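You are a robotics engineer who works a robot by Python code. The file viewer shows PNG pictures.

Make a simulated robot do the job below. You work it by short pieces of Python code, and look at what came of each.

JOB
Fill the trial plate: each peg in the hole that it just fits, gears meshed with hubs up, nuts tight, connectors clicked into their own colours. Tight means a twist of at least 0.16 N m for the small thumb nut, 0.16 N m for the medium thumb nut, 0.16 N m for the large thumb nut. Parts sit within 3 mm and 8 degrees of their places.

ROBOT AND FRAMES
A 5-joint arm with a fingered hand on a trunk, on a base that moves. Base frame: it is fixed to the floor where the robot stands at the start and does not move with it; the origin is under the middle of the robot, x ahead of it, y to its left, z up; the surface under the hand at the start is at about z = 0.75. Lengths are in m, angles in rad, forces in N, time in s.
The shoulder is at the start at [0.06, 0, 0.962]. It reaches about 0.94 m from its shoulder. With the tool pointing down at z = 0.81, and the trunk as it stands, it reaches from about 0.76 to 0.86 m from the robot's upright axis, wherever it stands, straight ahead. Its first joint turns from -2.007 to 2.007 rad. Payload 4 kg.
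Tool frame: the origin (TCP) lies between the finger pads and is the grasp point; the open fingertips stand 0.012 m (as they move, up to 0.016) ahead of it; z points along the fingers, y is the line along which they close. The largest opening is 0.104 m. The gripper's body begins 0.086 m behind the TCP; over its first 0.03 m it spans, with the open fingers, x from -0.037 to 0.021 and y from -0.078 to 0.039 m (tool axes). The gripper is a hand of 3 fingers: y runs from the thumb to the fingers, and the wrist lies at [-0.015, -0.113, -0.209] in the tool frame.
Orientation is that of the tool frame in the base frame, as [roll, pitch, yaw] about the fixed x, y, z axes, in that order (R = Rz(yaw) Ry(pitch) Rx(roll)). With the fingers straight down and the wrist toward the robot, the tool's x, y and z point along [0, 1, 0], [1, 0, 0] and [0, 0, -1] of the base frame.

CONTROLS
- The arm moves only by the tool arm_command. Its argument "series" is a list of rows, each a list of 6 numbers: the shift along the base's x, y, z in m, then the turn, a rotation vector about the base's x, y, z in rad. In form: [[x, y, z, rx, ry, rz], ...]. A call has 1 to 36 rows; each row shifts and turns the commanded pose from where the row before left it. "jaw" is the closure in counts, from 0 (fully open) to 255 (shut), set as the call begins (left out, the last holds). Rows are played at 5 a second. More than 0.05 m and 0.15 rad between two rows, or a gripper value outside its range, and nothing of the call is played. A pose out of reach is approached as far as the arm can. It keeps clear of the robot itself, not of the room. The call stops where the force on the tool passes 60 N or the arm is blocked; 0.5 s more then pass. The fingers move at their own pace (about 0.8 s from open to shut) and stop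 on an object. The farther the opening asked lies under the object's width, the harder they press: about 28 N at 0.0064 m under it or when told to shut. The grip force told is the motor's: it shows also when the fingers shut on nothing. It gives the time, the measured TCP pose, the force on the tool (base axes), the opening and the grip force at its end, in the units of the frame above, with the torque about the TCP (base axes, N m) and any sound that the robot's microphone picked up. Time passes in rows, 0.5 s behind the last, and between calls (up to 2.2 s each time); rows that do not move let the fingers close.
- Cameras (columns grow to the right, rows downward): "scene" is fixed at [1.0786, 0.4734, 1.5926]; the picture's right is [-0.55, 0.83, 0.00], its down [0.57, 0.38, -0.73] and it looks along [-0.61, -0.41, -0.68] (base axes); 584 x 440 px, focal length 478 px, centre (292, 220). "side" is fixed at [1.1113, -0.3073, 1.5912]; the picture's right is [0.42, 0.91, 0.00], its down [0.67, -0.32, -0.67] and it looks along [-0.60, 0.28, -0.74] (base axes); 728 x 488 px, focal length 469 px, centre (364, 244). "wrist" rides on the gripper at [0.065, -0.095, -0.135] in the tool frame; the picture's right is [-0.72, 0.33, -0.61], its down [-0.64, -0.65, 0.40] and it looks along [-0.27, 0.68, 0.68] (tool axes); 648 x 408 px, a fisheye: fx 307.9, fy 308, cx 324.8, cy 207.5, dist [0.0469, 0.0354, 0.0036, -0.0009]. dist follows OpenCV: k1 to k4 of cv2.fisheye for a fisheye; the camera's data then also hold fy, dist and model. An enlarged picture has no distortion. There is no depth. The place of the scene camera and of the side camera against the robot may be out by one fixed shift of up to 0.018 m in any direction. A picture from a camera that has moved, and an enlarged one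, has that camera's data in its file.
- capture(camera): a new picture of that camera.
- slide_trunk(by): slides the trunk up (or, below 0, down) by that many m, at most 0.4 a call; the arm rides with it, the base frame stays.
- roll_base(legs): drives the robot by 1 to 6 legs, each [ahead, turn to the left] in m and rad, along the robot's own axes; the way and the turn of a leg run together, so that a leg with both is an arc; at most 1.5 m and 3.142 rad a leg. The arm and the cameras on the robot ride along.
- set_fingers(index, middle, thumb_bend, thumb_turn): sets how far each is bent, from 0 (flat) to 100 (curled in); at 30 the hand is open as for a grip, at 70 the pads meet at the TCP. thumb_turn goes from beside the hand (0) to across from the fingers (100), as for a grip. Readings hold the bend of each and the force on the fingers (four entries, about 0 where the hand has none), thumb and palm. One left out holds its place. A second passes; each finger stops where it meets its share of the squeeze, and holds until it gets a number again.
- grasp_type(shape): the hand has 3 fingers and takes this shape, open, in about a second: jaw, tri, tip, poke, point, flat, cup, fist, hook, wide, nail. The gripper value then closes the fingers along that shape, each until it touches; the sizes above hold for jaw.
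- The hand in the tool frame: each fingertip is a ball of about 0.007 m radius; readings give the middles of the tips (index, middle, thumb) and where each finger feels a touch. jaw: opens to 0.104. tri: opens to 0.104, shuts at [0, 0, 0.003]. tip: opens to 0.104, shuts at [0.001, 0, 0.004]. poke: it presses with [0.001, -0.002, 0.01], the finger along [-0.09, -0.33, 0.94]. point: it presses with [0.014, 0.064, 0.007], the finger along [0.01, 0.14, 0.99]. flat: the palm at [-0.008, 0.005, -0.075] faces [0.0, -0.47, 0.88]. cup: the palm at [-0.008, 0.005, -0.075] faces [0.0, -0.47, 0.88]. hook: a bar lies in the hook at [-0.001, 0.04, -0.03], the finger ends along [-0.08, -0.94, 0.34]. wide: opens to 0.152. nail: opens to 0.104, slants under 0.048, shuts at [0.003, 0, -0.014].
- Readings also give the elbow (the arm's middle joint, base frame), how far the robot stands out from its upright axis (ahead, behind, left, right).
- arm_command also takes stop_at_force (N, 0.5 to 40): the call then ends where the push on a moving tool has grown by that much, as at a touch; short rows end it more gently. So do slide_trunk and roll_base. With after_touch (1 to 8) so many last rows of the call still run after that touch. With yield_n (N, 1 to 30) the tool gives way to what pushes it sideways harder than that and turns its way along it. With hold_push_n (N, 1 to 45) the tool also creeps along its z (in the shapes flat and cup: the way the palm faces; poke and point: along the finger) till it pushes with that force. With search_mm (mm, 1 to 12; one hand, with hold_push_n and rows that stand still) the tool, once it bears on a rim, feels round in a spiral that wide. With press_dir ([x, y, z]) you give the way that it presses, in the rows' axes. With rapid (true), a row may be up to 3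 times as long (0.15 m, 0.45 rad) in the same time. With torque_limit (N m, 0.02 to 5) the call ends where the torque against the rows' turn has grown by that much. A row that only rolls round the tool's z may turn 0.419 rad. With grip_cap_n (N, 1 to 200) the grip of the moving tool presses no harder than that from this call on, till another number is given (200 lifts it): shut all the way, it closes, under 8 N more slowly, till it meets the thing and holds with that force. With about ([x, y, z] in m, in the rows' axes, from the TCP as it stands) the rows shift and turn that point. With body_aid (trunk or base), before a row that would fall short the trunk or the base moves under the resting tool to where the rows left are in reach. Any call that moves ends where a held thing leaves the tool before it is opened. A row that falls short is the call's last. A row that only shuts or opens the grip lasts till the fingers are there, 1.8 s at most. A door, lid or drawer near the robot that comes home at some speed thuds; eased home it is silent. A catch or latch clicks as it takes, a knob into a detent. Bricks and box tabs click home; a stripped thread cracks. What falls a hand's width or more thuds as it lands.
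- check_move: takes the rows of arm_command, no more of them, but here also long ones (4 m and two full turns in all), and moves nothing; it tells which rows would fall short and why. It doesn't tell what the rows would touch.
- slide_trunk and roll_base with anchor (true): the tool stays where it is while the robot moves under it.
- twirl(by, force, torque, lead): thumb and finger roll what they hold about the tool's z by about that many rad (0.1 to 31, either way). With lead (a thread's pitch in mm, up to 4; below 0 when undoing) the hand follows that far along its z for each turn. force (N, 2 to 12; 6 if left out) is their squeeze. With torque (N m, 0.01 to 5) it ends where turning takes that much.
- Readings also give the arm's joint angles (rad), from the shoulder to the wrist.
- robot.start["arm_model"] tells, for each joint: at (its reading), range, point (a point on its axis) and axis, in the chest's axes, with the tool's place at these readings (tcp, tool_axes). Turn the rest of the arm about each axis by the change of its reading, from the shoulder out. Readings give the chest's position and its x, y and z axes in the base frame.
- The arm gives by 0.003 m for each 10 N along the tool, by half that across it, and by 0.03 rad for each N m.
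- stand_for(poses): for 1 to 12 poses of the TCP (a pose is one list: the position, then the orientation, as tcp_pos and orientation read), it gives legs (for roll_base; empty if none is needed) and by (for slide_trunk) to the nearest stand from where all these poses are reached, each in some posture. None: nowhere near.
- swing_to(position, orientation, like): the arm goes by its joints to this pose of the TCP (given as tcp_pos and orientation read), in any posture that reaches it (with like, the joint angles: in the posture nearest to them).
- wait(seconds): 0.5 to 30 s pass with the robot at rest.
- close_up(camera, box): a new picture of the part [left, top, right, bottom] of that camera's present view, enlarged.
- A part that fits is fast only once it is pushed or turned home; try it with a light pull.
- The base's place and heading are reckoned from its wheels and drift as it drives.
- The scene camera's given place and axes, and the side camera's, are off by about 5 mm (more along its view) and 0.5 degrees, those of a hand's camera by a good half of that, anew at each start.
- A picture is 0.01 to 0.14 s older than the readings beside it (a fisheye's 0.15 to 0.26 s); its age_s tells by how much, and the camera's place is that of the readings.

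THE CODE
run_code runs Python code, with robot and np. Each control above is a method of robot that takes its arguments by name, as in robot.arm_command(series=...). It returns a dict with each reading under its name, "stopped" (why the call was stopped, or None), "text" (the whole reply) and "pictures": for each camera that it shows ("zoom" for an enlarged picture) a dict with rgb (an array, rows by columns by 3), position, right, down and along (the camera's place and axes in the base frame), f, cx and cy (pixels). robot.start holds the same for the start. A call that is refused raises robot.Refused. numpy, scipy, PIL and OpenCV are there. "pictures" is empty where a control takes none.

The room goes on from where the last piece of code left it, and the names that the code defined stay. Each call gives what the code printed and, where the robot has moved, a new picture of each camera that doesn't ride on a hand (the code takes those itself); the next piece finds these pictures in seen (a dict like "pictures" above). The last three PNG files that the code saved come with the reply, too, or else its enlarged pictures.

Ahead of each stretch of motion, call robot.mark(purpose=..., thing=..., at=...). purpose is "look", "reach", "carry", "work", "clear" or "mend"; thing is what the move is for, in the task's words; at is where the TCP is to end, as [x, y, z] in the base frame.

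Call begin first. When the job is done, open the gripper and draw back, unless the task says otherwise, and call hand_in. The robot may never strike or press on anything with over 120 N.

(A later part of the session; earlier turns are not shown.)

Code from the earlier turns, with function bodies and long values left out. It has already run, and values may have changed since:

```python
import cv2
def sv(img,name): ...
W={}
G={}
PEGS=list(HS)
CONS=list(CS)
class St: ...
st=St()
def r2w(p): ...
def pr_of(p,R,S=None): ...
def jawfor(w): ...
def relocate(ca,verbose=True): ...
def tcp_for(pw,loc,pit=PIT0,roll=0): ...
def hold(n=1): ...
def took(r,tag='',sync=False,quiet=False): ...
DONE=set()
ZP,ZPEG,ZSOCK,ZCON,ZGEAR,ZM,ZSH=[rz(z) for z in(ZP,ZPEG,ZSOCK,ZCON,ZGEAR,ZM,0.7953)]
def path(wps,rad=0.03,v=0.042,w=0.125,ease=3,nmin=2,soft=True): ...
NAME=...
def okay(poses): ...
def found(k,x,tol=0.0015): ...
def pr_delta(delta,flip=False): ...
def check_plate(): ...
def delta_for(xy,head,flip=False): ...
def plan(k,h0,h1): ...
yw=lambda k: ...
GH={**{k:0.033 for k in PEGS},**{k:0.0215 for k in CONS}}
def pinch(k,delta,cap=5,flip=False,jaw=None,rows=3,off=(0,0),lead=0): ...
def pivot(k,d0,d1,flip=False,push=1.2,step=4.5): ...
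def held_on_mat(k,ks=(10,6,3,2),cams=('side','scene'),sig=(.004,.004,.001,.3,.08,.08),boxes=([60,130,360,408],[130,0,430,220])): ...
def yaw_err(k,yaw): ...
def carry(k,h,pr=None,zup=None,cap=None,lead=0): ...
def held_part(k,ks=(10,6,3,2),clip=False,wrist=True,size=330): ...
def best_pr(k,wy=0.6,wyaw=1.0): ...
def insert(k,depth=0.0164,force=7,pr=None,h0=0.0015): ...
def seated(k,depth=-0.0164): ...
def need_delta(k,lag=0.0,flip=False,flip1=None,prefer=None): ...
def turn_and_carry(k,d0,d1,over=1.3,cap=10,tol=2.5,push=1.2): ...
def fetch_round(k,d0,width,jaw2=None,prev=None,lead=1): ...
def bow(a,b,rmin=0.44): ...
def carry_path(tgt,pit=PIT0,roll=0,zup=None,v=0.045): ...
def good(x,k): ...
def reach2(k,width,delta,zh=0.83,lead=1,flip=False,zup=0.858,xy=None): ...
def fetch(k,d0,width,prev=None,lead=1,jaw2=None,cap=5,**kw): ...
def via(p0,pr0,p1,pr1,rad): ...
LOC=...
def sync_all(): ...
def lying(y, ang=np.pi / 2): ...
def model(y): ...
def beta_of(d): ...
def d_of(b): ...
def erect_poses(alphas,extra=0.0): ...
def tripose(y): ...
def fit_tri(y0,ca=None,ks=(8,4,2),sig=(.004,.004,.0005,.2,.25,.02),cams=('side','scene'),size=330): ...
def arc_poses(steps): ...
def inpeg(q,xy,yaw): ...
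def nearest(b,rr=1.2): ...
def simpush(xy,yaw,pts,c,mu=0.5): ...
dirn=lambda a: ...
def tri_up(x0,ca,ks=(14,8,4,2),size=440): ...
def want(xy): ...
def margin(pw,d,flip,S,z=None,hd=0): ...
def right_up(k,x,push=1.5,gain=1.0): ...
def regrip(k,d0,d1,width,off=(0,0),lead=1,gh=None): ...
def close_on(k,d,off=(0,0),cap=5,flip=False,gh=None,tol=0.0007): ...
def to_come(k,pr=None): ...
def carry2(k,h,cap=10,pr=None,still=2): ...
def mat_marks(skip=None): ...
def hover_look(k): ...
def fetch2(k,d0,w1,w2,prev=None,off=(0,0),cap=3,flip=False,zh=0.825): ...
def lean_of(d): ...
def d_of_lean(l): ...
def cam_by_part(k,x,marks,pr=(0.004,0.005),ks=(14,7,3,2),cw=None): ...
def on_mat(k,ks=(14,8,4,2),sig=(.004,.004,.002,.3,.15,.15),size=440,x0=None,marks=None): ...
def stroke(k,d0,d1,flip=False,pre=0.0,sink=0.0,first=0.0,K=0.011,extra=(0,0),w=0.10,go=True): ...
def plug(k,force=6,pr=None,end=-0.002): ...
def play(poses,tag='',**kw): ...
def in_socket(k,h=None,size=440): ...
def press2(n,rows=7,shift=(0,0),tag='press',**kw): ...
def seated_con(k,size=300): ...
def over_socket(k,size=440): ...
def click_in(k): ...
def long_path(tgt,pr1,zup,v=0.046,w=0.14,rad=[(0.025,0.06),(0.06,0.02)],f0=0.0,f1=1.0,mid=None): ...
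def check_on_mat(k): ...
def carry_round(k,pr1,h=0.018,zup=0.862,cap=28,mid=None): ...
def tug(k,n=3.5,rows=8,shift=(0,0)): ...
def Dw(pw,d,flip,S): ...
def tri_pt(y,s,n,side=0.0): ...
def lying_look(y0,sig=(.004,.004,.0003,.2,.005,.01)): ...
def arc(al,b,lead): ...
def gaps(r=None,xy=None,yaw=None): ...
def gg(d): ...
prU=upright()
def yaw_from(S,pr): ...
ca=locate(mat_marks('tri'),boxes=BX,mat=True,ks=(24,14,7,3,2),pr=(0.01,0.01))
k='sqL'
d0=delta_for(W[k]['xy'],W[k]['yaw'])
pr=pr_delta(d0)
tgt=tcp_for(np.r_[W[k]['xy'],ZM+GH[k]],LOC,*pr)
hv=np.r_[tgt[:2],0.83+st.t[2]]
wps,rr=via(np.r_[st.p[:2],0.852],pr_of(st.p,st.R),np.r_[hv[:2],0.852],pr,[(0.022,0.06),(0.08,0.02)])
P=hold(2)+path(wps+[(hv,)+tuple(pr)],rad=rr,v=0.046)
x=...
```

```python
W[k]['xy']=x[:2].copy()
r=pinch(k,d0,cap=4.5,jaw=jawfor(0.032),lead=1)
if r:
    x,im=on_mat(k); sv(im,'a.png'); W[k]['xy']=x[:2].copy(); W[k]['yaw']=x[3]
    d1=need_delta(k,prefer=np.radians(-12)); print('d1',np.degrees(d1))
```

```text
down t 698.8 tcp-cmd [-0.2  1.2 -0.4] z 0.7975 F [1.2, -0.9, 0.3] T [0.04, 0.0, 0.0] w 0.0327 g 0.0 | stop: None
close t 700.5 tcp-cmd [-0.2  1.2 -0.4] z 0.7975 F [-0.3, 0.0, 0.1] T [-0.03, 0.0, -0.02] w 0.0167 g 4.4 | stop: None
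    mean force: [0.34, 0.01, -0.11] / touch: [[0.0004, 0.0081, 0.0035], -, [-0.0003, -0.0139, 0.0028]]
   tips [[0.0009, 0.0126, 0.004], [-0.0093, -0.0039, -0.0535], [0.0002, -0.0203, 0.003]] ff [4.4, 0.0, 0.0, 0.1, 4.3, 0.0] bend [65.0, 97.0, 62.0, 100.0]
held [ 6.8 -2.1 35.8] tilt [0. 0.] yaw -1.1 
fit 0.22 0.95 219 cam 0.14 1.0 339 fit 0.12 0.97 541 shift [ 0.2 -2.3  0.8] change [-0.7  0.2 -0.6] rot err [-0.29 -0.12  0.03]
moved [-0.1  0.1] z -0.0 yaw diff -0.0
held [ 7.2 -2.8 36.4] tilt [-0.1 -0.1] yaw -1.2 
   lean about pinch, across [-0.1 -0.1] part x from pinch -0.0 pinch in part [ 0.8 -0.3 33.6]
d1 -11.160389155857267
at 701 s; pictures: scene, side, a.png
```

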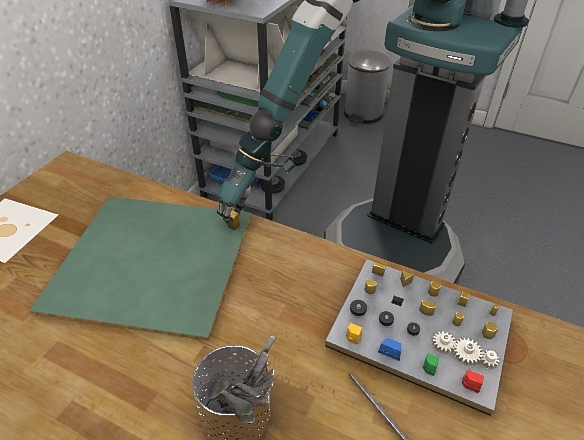

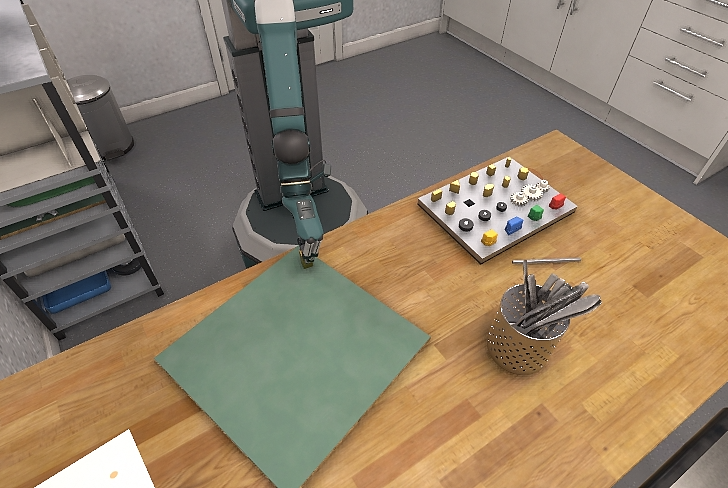

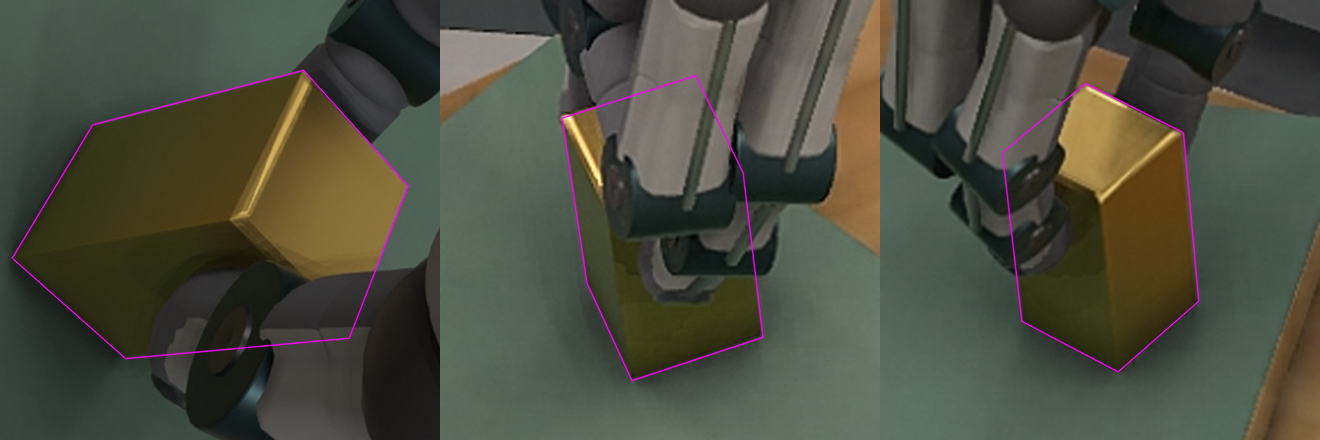

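```python
d1=d1-np.radians(1.5)
r=pivot(k,d0,d1,push=1.8)
x,im=on_mat(k); sv(im,'a.png'); W[k]['xy']=x[:2].copy(); W[k]['yaw']=x[3]; e=to_come(k); best_pr(k)
```

```text
pivot t 702.8 tcp-cmd [-1.5  1.3 -2.6] z 0.7953 F [0.2, -0.9, 2.6] T [-0.03, 0.02, 0.01] w 0.0168 g 4.6 | stop: None
    touch: [[-0.0001, 0.0077, 0.0045], -, [0.0003, -0.0137, 0.0031]]
   tips [[0.0009, 0.0126, 0.004], [-0.0098, -0.0035, -0.0554], [0.0002, -0.0203, 0.003]] ff [5.0, 0.0, 0.0, 0.0, 4.5, 0.0] bend [65.0, 99.0, 62.0, 100.0]
hand turned -29.8
held [-5.7 -2.9 36.6] tilt [0. 0.] yaw -30.9 
fit 0.23 0.97 249 cam 0.24 0.96 330 fit 0.17 0.97 536 shift [ 0.1 -1.6  1.9] change [-0.   0.7  1. ] rot err [-0.43  0.04  0.21]
moved [-0.2  0.1] z 0.1 yaw diff 5.4
held [-5.  -3.5 35.6] tilt [-0.1 -0. ] yaw -25.6 
   lean about pinch, across [-0.1 -0.1] part x from pinch 5.3 pinch in part [ 1.4 -0.6 32.5]
yaw error to come 3.7
left: lean about pinch, across, yaw [2.1 0.2 0.6]
at 703 s; pictures: scene, side, a.png
```

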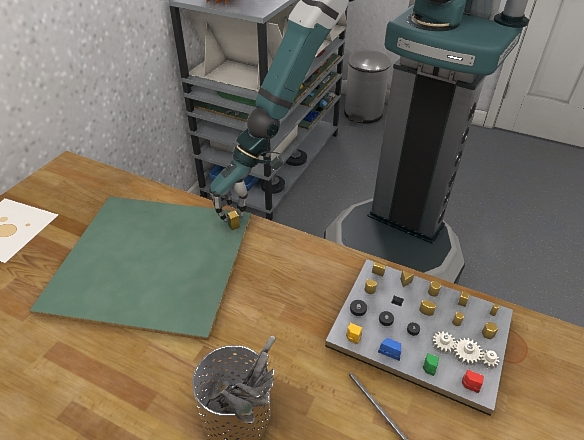

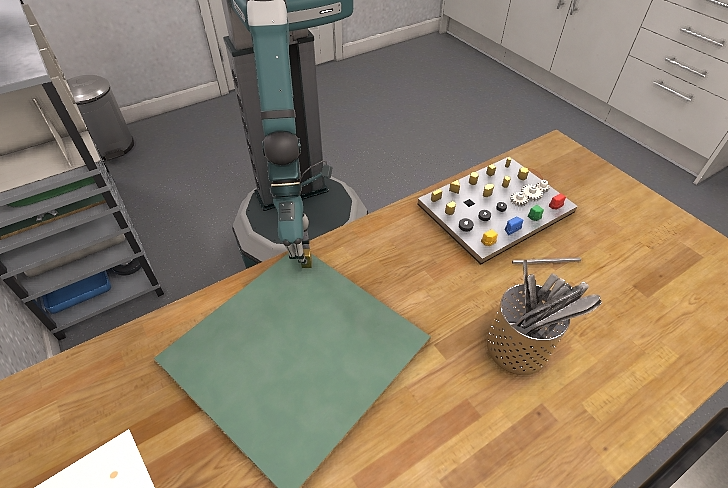

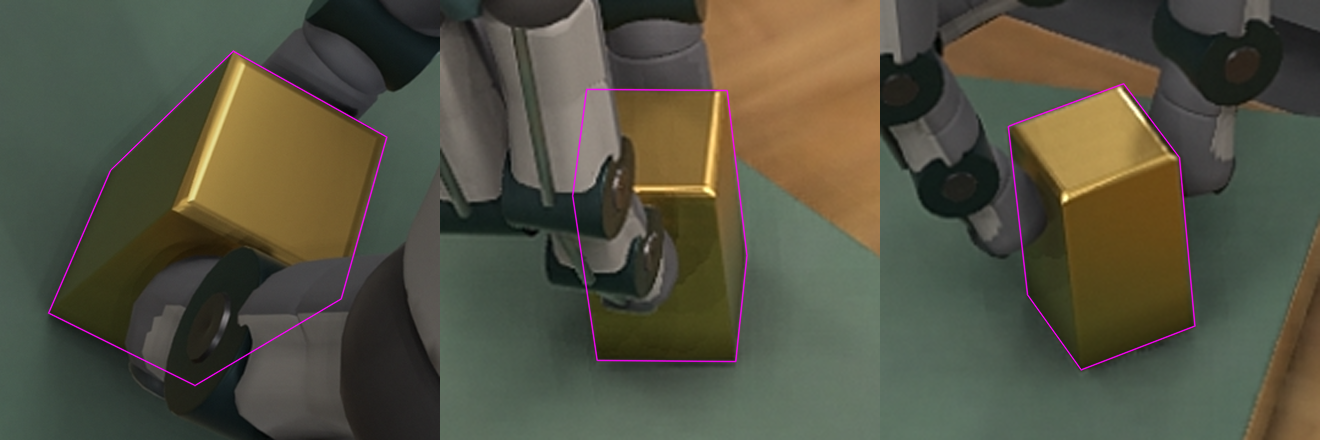

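```python
d2=d1-np.radians(2.8)
r=pivot(k,d1,d2,push=1.2)
x,im=on_mat(k); sv(im,'b.png'); W[k]['xy']=x[:2].copy(); W[k]['yaw']=x[3]; e=to_come(k)
if abs(e)<2.2 and np.abs(np.degrees(x[4:])).max()<3 and st.fit['inl']>0.8:
    r=carry2(k,h=0.008,cap=10)
    if r and not r['stopped']:
        x,im=held_part(k,size=440); sv(im,'a.png'); print(good(x,k)); best_pr(k)
```

```text
pivot t 703.8 tcp-cmd [-1.3  1.3 -2.7] z 0.7952 F [-0.2, 0.1, 1.8] T [0.01, -0.03, 0.01] w 0.0167 g 4.1 | stop: None
    touch: [[0.0001, 0.0093, 0.0037], -, [0.0009, -0.0131, 0.0033]]
   tips [[0.0003, 0.0139, 0.0033], [-0.0098, -0.0035, -0.0554], [0.0012, -0.019, 0.0029]] ff [4.4, 0.0, 0.0, 0.0, 4.6, 0.0] bend [64.0, 99.0, 61.0, 100.0]
hand turned -3.0
held [-6.3 -3.5 35.4] tilt [0. 0.] yaw -28.5 
fit 0.2 0.95 247 cam 0.19 0.83 340 fit 0.18 0.96 536 shift [ 0.1 -1.7  2. ] change [-0.1 -0.1  0.2] rot err [-0.4  -0.14  0.15]
moved [0.9 0.5] z 0.0 yaw diff -3.2
held [-5.5 -3.1 35.4] tilt [0.5 0.2] yaw -31.7 
   lean about pinch, across [0.3 0.4] part x from pinch 2.2 pinch in part [ 0.7 -1.  32.3]
yaw error to come -2.5
at 704 s; pictures: scene, side, b.png
```

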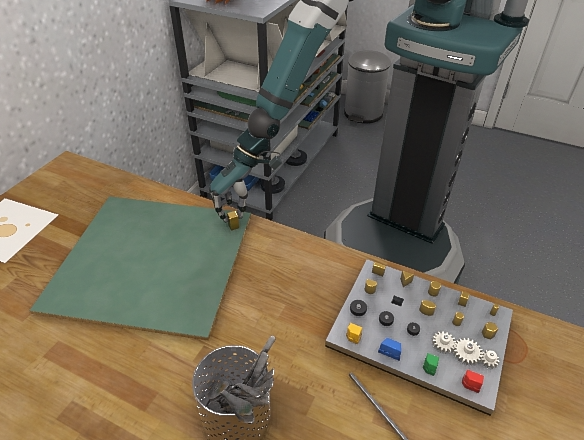

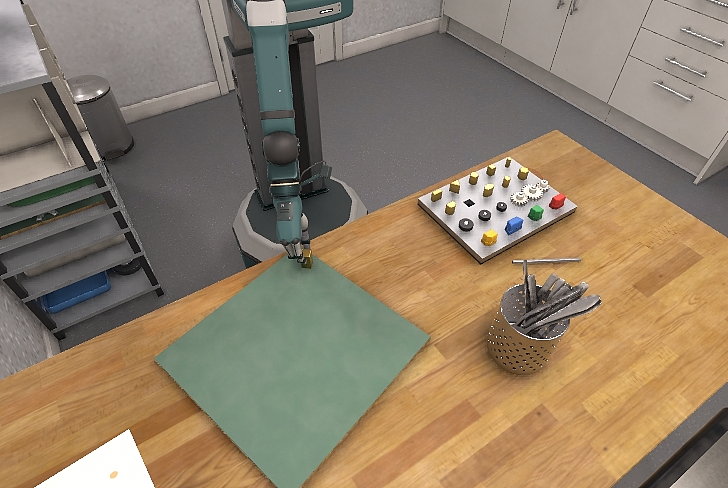

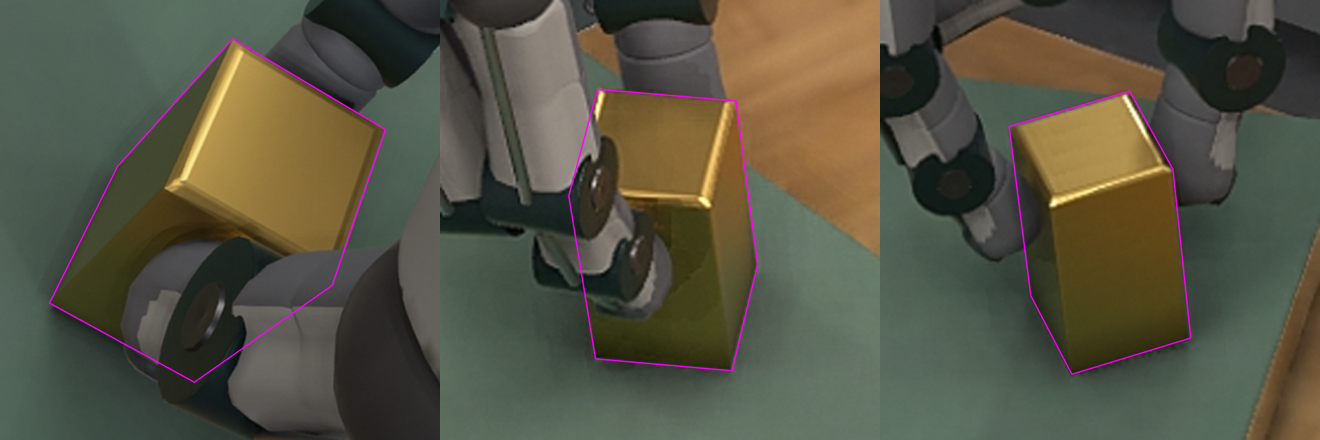

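```python
prb=best_pr(k)
r=carry2(k,h=0.008,cap=10,pr=prb)
if r and not r['stopped']:
    x,im=held_part(k,size=440); sv(im,'a.png'); print(good(x,k)); best_pr(k)
```

```text
left: lean about pinch, across, yaw [-1.2 -0.1 -0.3]
carry t 707.7 tcp-cmd [ 0.4  2.  -2.4] z 0.8171 F [-0.4, 0.8, -1.8] T [0.01, -0.01, 0.01] w 0.0152 g 10.1 | stop: None
    mean force: [0.02, 0.15, -1.9] / touch: [[-0.0005, 0.009, 0.0034], -, [-0.0004, -0.0128, 0.003]]
   tips [[-0.0002, 0.0136, 0.0041], [-0.0087, -0.0031, -0.0586], [0.0002, -0.0181, 0.003]] ff [9.2, 0.1, 0.0, 0.0, 9.2, 0.0] bend [64.0, 100.0, 62.0, 100.0]
locate 0.44 0.8 1719 shift [-0.5 -2.5  3.3] change [-0.6 -0.8  1.2] rot err [-0.05 -0.14 -0.01]
fit 0.22 0.95 493 held [-5.6 -3.6 35.6] tilt [-0.9  1.1] yaw 7.9 ('off', array([0.1, 0.7]), 'h', np.float64(6.5))
yaw error 0.1
True
left: lean about pinch, across, yaw [-0.4 -0.  -0.1]
at 708 s; pictures: scene, side, a.png
```

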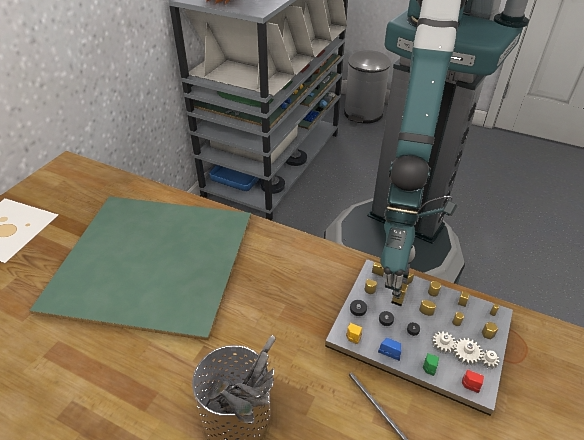

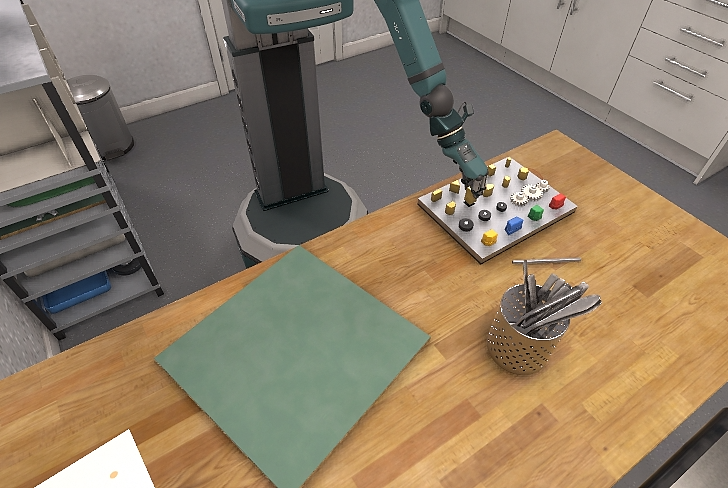

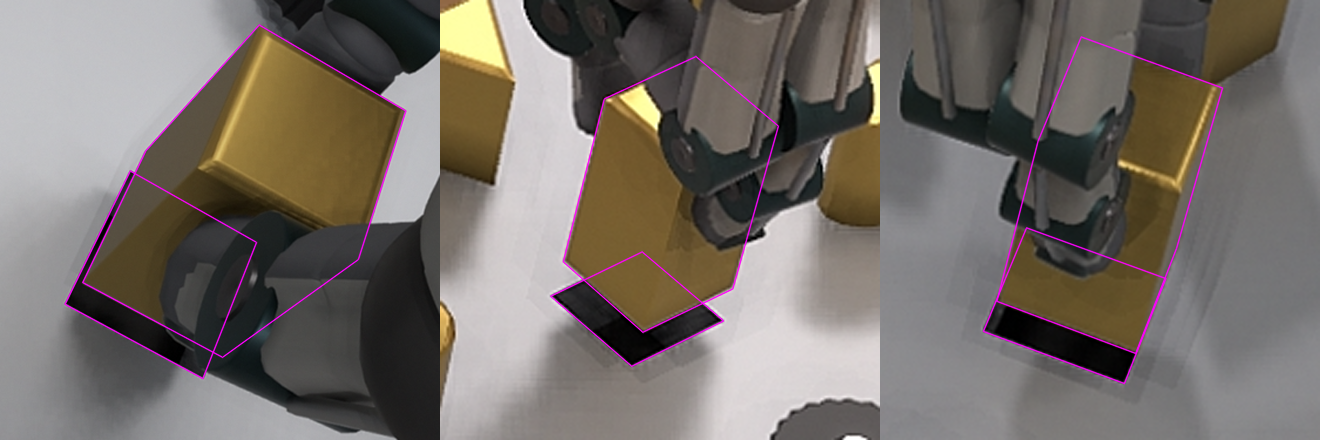

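```python
ft=insert(k,h0=0.002)
x,im=held_part(k,ks=(6,3,2),clip=True,wrist=False,size=480); sv(im,'a.png')
```

```text
left: lean about pinch, across, yaw [-0.4 -0.  -0.1]
insert t 710.9 tcp-cmd [-0.2  0.7 -0.7] z 0.7949 F [1.3, 2.2, 0.0] T [0.01, -0.03, -0.03] w 0.015 g 10.0 | stop: None
    touch: [[0.0008, 0.0085, 0.0041], -, [0.0, -0.0129, 0.0027]]
   tips [[0.0016, 0.0131, 0.0041], [-0.0087, -0.0031, -0.0586], [0.0002, -0.0181, 0.003]] ff [10.3, 0.0, 0.0, 0.0, 8.6, 0.0] bend [64.0, 100.0, 62.0, 100.0]
   foot at -17.4
fit 0.14 0.91 141 held [-5.3 -3.3 34.1] tilt [ 1.7 -0.4] yaw 7.6 ('off', array([ 0.2, -0.1]), 'h', np.float64(-15.9))
yaw error -0.2
at 711 s; pictures: scene, side, a.png
```

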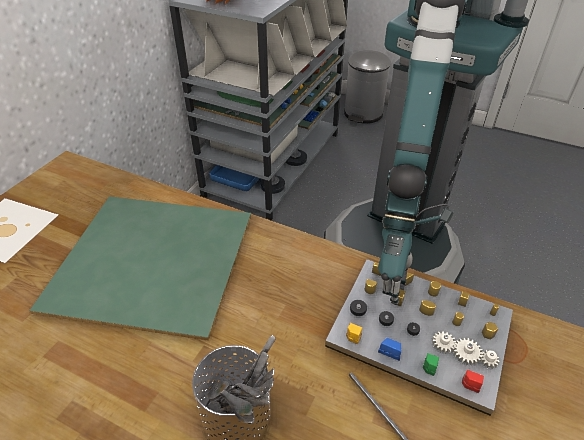

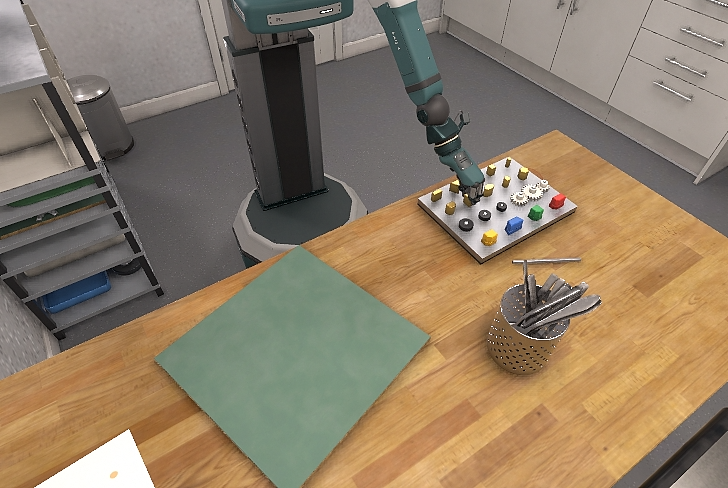

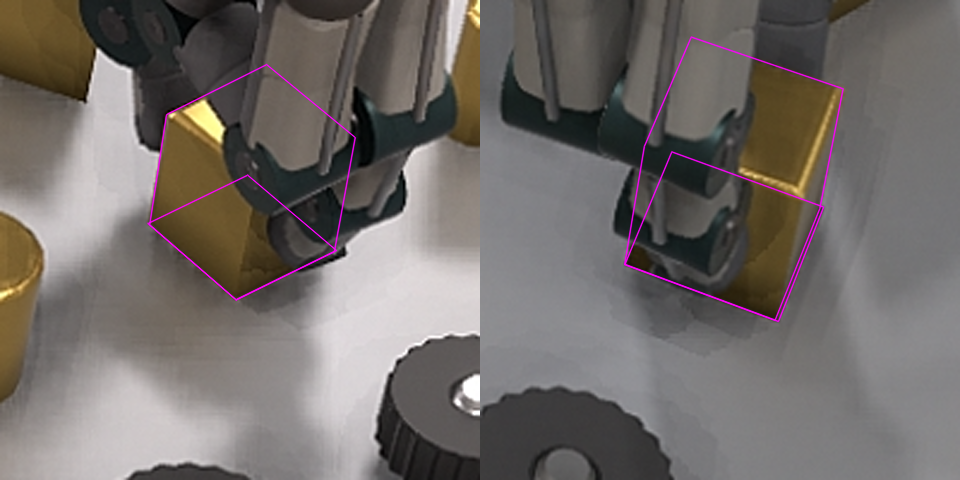

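```python
prn=pr_of(st.p,st.R); up=st.p+[0,0,0.06]
P=hold(2)+path([(up,)+tuple(prn)],v=0.025,ease=2,soft=False)
back=np.array([0.33,0.21,0.95])
robot.mark(purpose='clear',thing=NAME[k],at=[float(v) for v in back])
r=play(P,'out',jaw=jawfor(0.029))
if not r['stopped']:
    P=path([(st.p+[0,0,0.035],)+tuple(prn),(back,)+tuple(pr_delta(0))],rad=0.03,v=0.035); P+=P[-1:]*2
    if okay(P): r=play(P,'back',jaw=0)
a=seated(k); sv(a,'a.png'); print(DONE)
```

```text
out t 713.3 tcp-cmd [-1.8  0.6 -1.8] z 0.8538 F [0.2, -0.6, 0.4] T [0.0, 0.03, -0.04] w 0.0302 g 0.0 | stop: None
back t 715.6 tcp-cmd [ 0.2  1.1 -0.5] z 0.9495 F [0.4, -0.6, 0.5] T [-0.03, 0.0, -0.02] w 0.0926 g 0.0 | stop: None
    mean force: [0.2, -0.3, 0.21]
fit 0.19 0.91 282 sqL off [ 0.2 -0.3] foot -16.4 yaw -0.2 tilt [-0.1 -0.7]
{'sqS', 'red', 'gM', 'D', 'tri', 'blue', 'rect', 'nS', 'rM', 'sqL', 'yellow', 'rS', 'gS', 'gL', 'hex', 'rL', 'nL', 'nM', 'oval', 'green'}
at 716 s; pictures: scene, side, a.png
```

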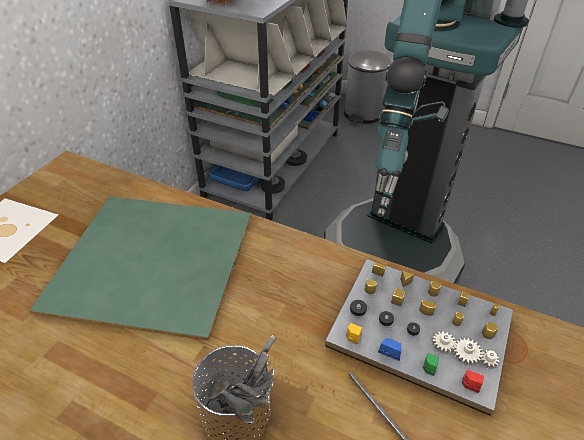

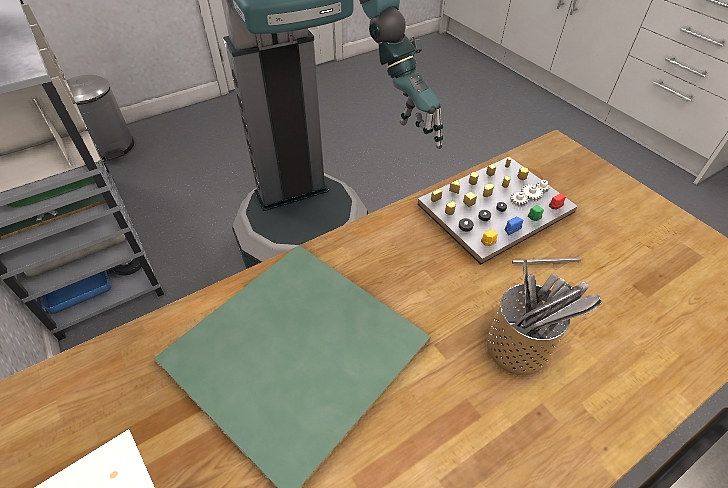

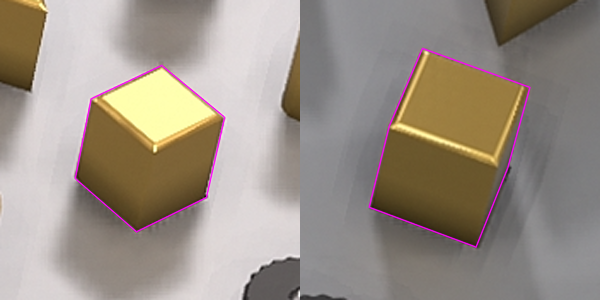

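```python
check_plate()
for q in PEGS: seated(q)
for q in CONS: seated_con(q)
a=robot.close_up(camera='scene',box=[315,245,525,420])['pictures']['zoom']['rgb']; b=robot.close_up(camera='side',box=[410,145,590,270])['pictures']['zoom']['rgb']
sv(np.hstack([cv2.resize(a,(840,700)),cv2.resize(b,(1008,700))]),'a.png')
s0=robot.start['pictures']
n1=robot.capture(camera='scene')['pictures']['scene']['rgb']; n2=robot.capture(camera='side')['pictures']['side']['rgb']
sv(np.vstack([np.hstack([cv2.resize(s0['scene']['rgb'],(648,488)),s0['side']['rgb']]),np.hstack([cv2.resize(n1,(648,488)),n2])]),'b.png')
sv(robot.close_up(camera='wrist',box=[60,120,330,400])['pictures']['zoom']['rgb'],'c.png')
```

```text
plate moved [-0.01  0.03] -0.05 0.9 1864
fit 0.23 0.96 221 rect off [ 0.2 -0.1] foot -16.4 yaw -0.5 tilt [-0.  -0.5]
fit 0.13 0.96 205 tri off [0.4 0.1] foot -16.9 yaw -0.5 tilt [-0.9 -1.2]
fit 0.25 0.97 208 rL off [0.4 0.1] foot -16.3 yaw -0.0 tilt [-0.2 -0.9]
fit 0.22 0.9 192 sqS off [ 0.3 -0.1] foot -16.5 yaw -0.8 tilt [ 0.1 -0.4]
fit 0.16 0.98 177 rS off [0.7 0.1] foot -16.9 yaw -0.0 tilt [-0.2 -0.5]
fit 0.14 1.0 257 D off [0.2 0.1] foot -16.4 yaw 1.9 tilt [-0.1 -0. ]
fit 0.19 0.92 277 sqL off [ 0.2 -0.4] foot -16.4 yaw -0.1 tilt [-0.1 -0.6]
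fit 0.17 0.93 279 oval off [ 0.2 -0. ] foot -16.4 yaw 1.4 tilt [ 0.2 -0.3]
fit 0.15 0.97 227 rM off [0.4 0.2] foot -16.5 yaw 0.0 tilt [-0.1 -0.3]
fit 0.18 0.93 248 hex off [ 0.4 -0.2] foot -16.7 yaw -1.0 tilt [-0.1 -0.7]
red fit 0.08 0.99 167 off [-0.  -0.3] foot 0.0 yaw 1.5
green fit 0.18 0.82 166 off [-0.  -0.4] foot -0.0 yaw 2.3
yellow fit 0.23 0.99 143 off [-0.1 -0.1] foot 0.0 yaw -0.6
blue fit 0.17 0.99 185 off [-0.3  0. ] foot 0.2 yaw -0.7
at 728 s; pictures: a.png, b.png, c.png
```

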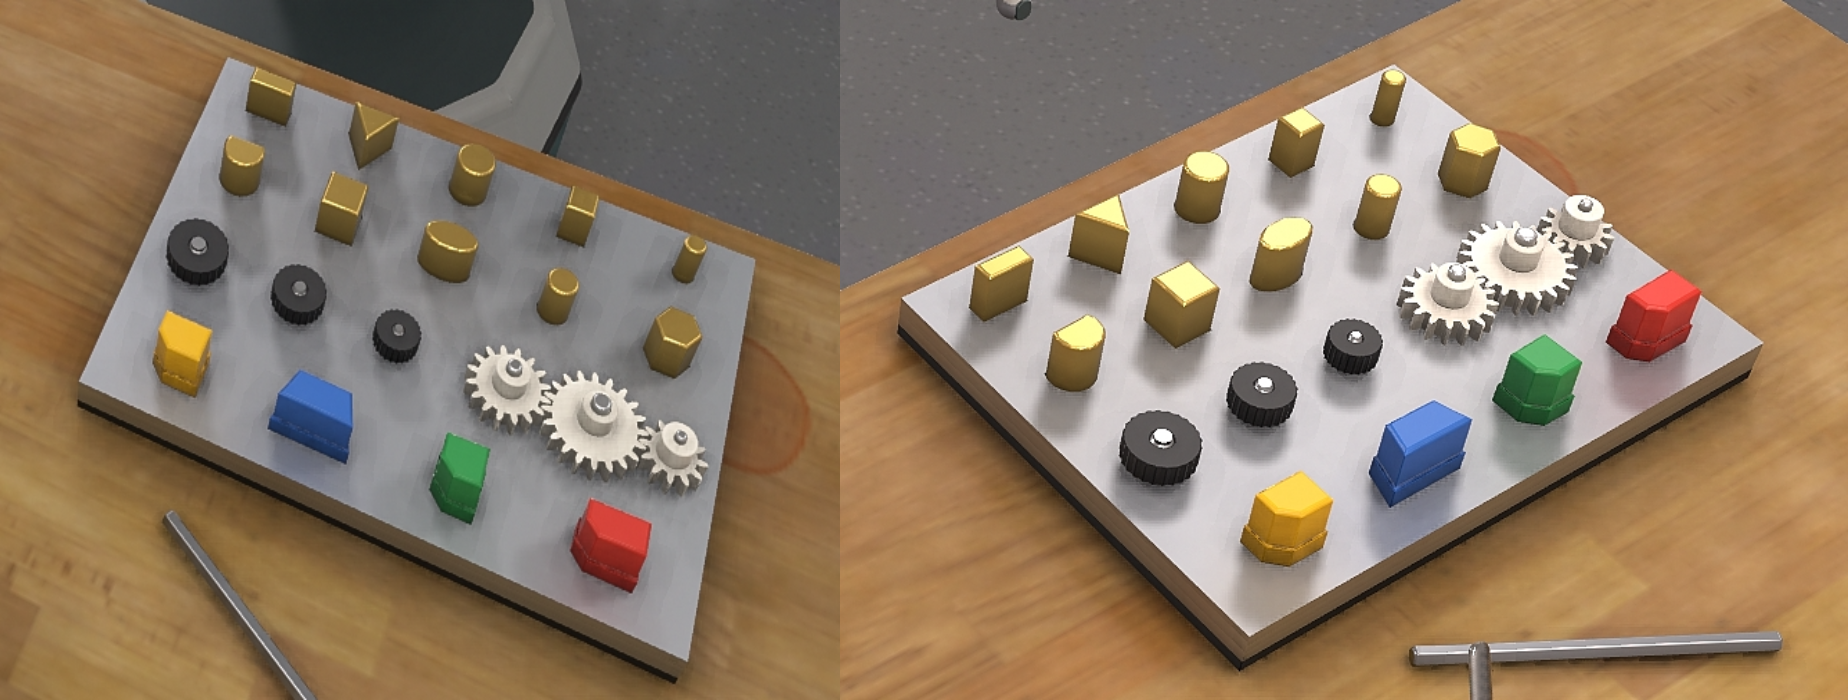

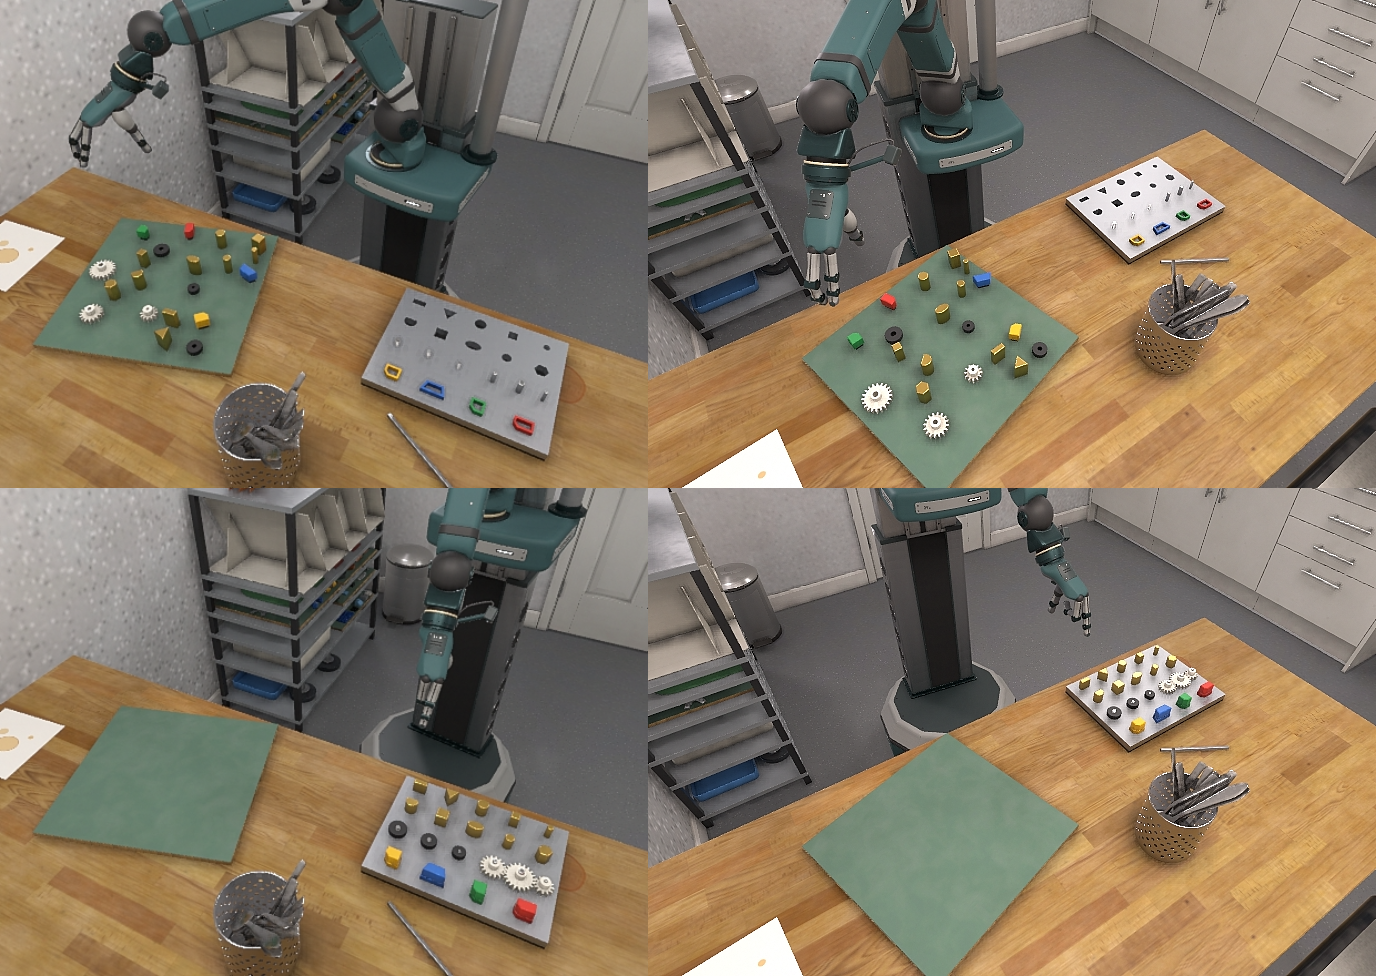

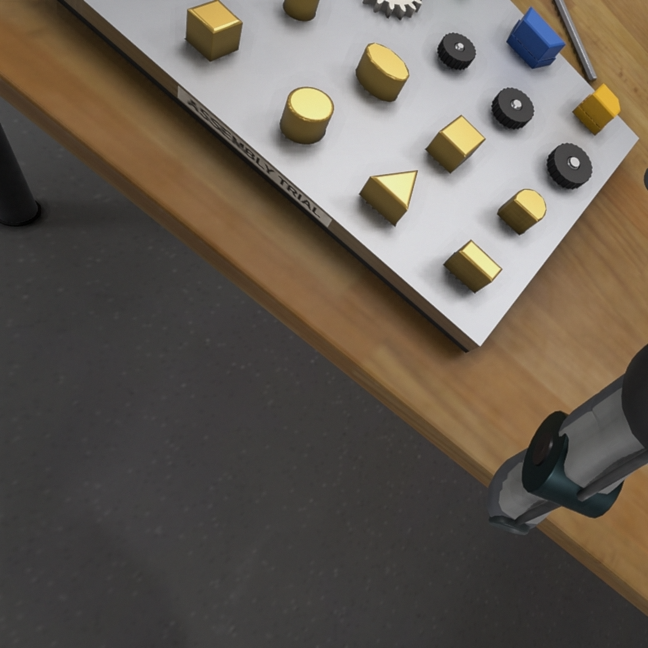

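Request:
hand_in()

```text
Handed in.
```

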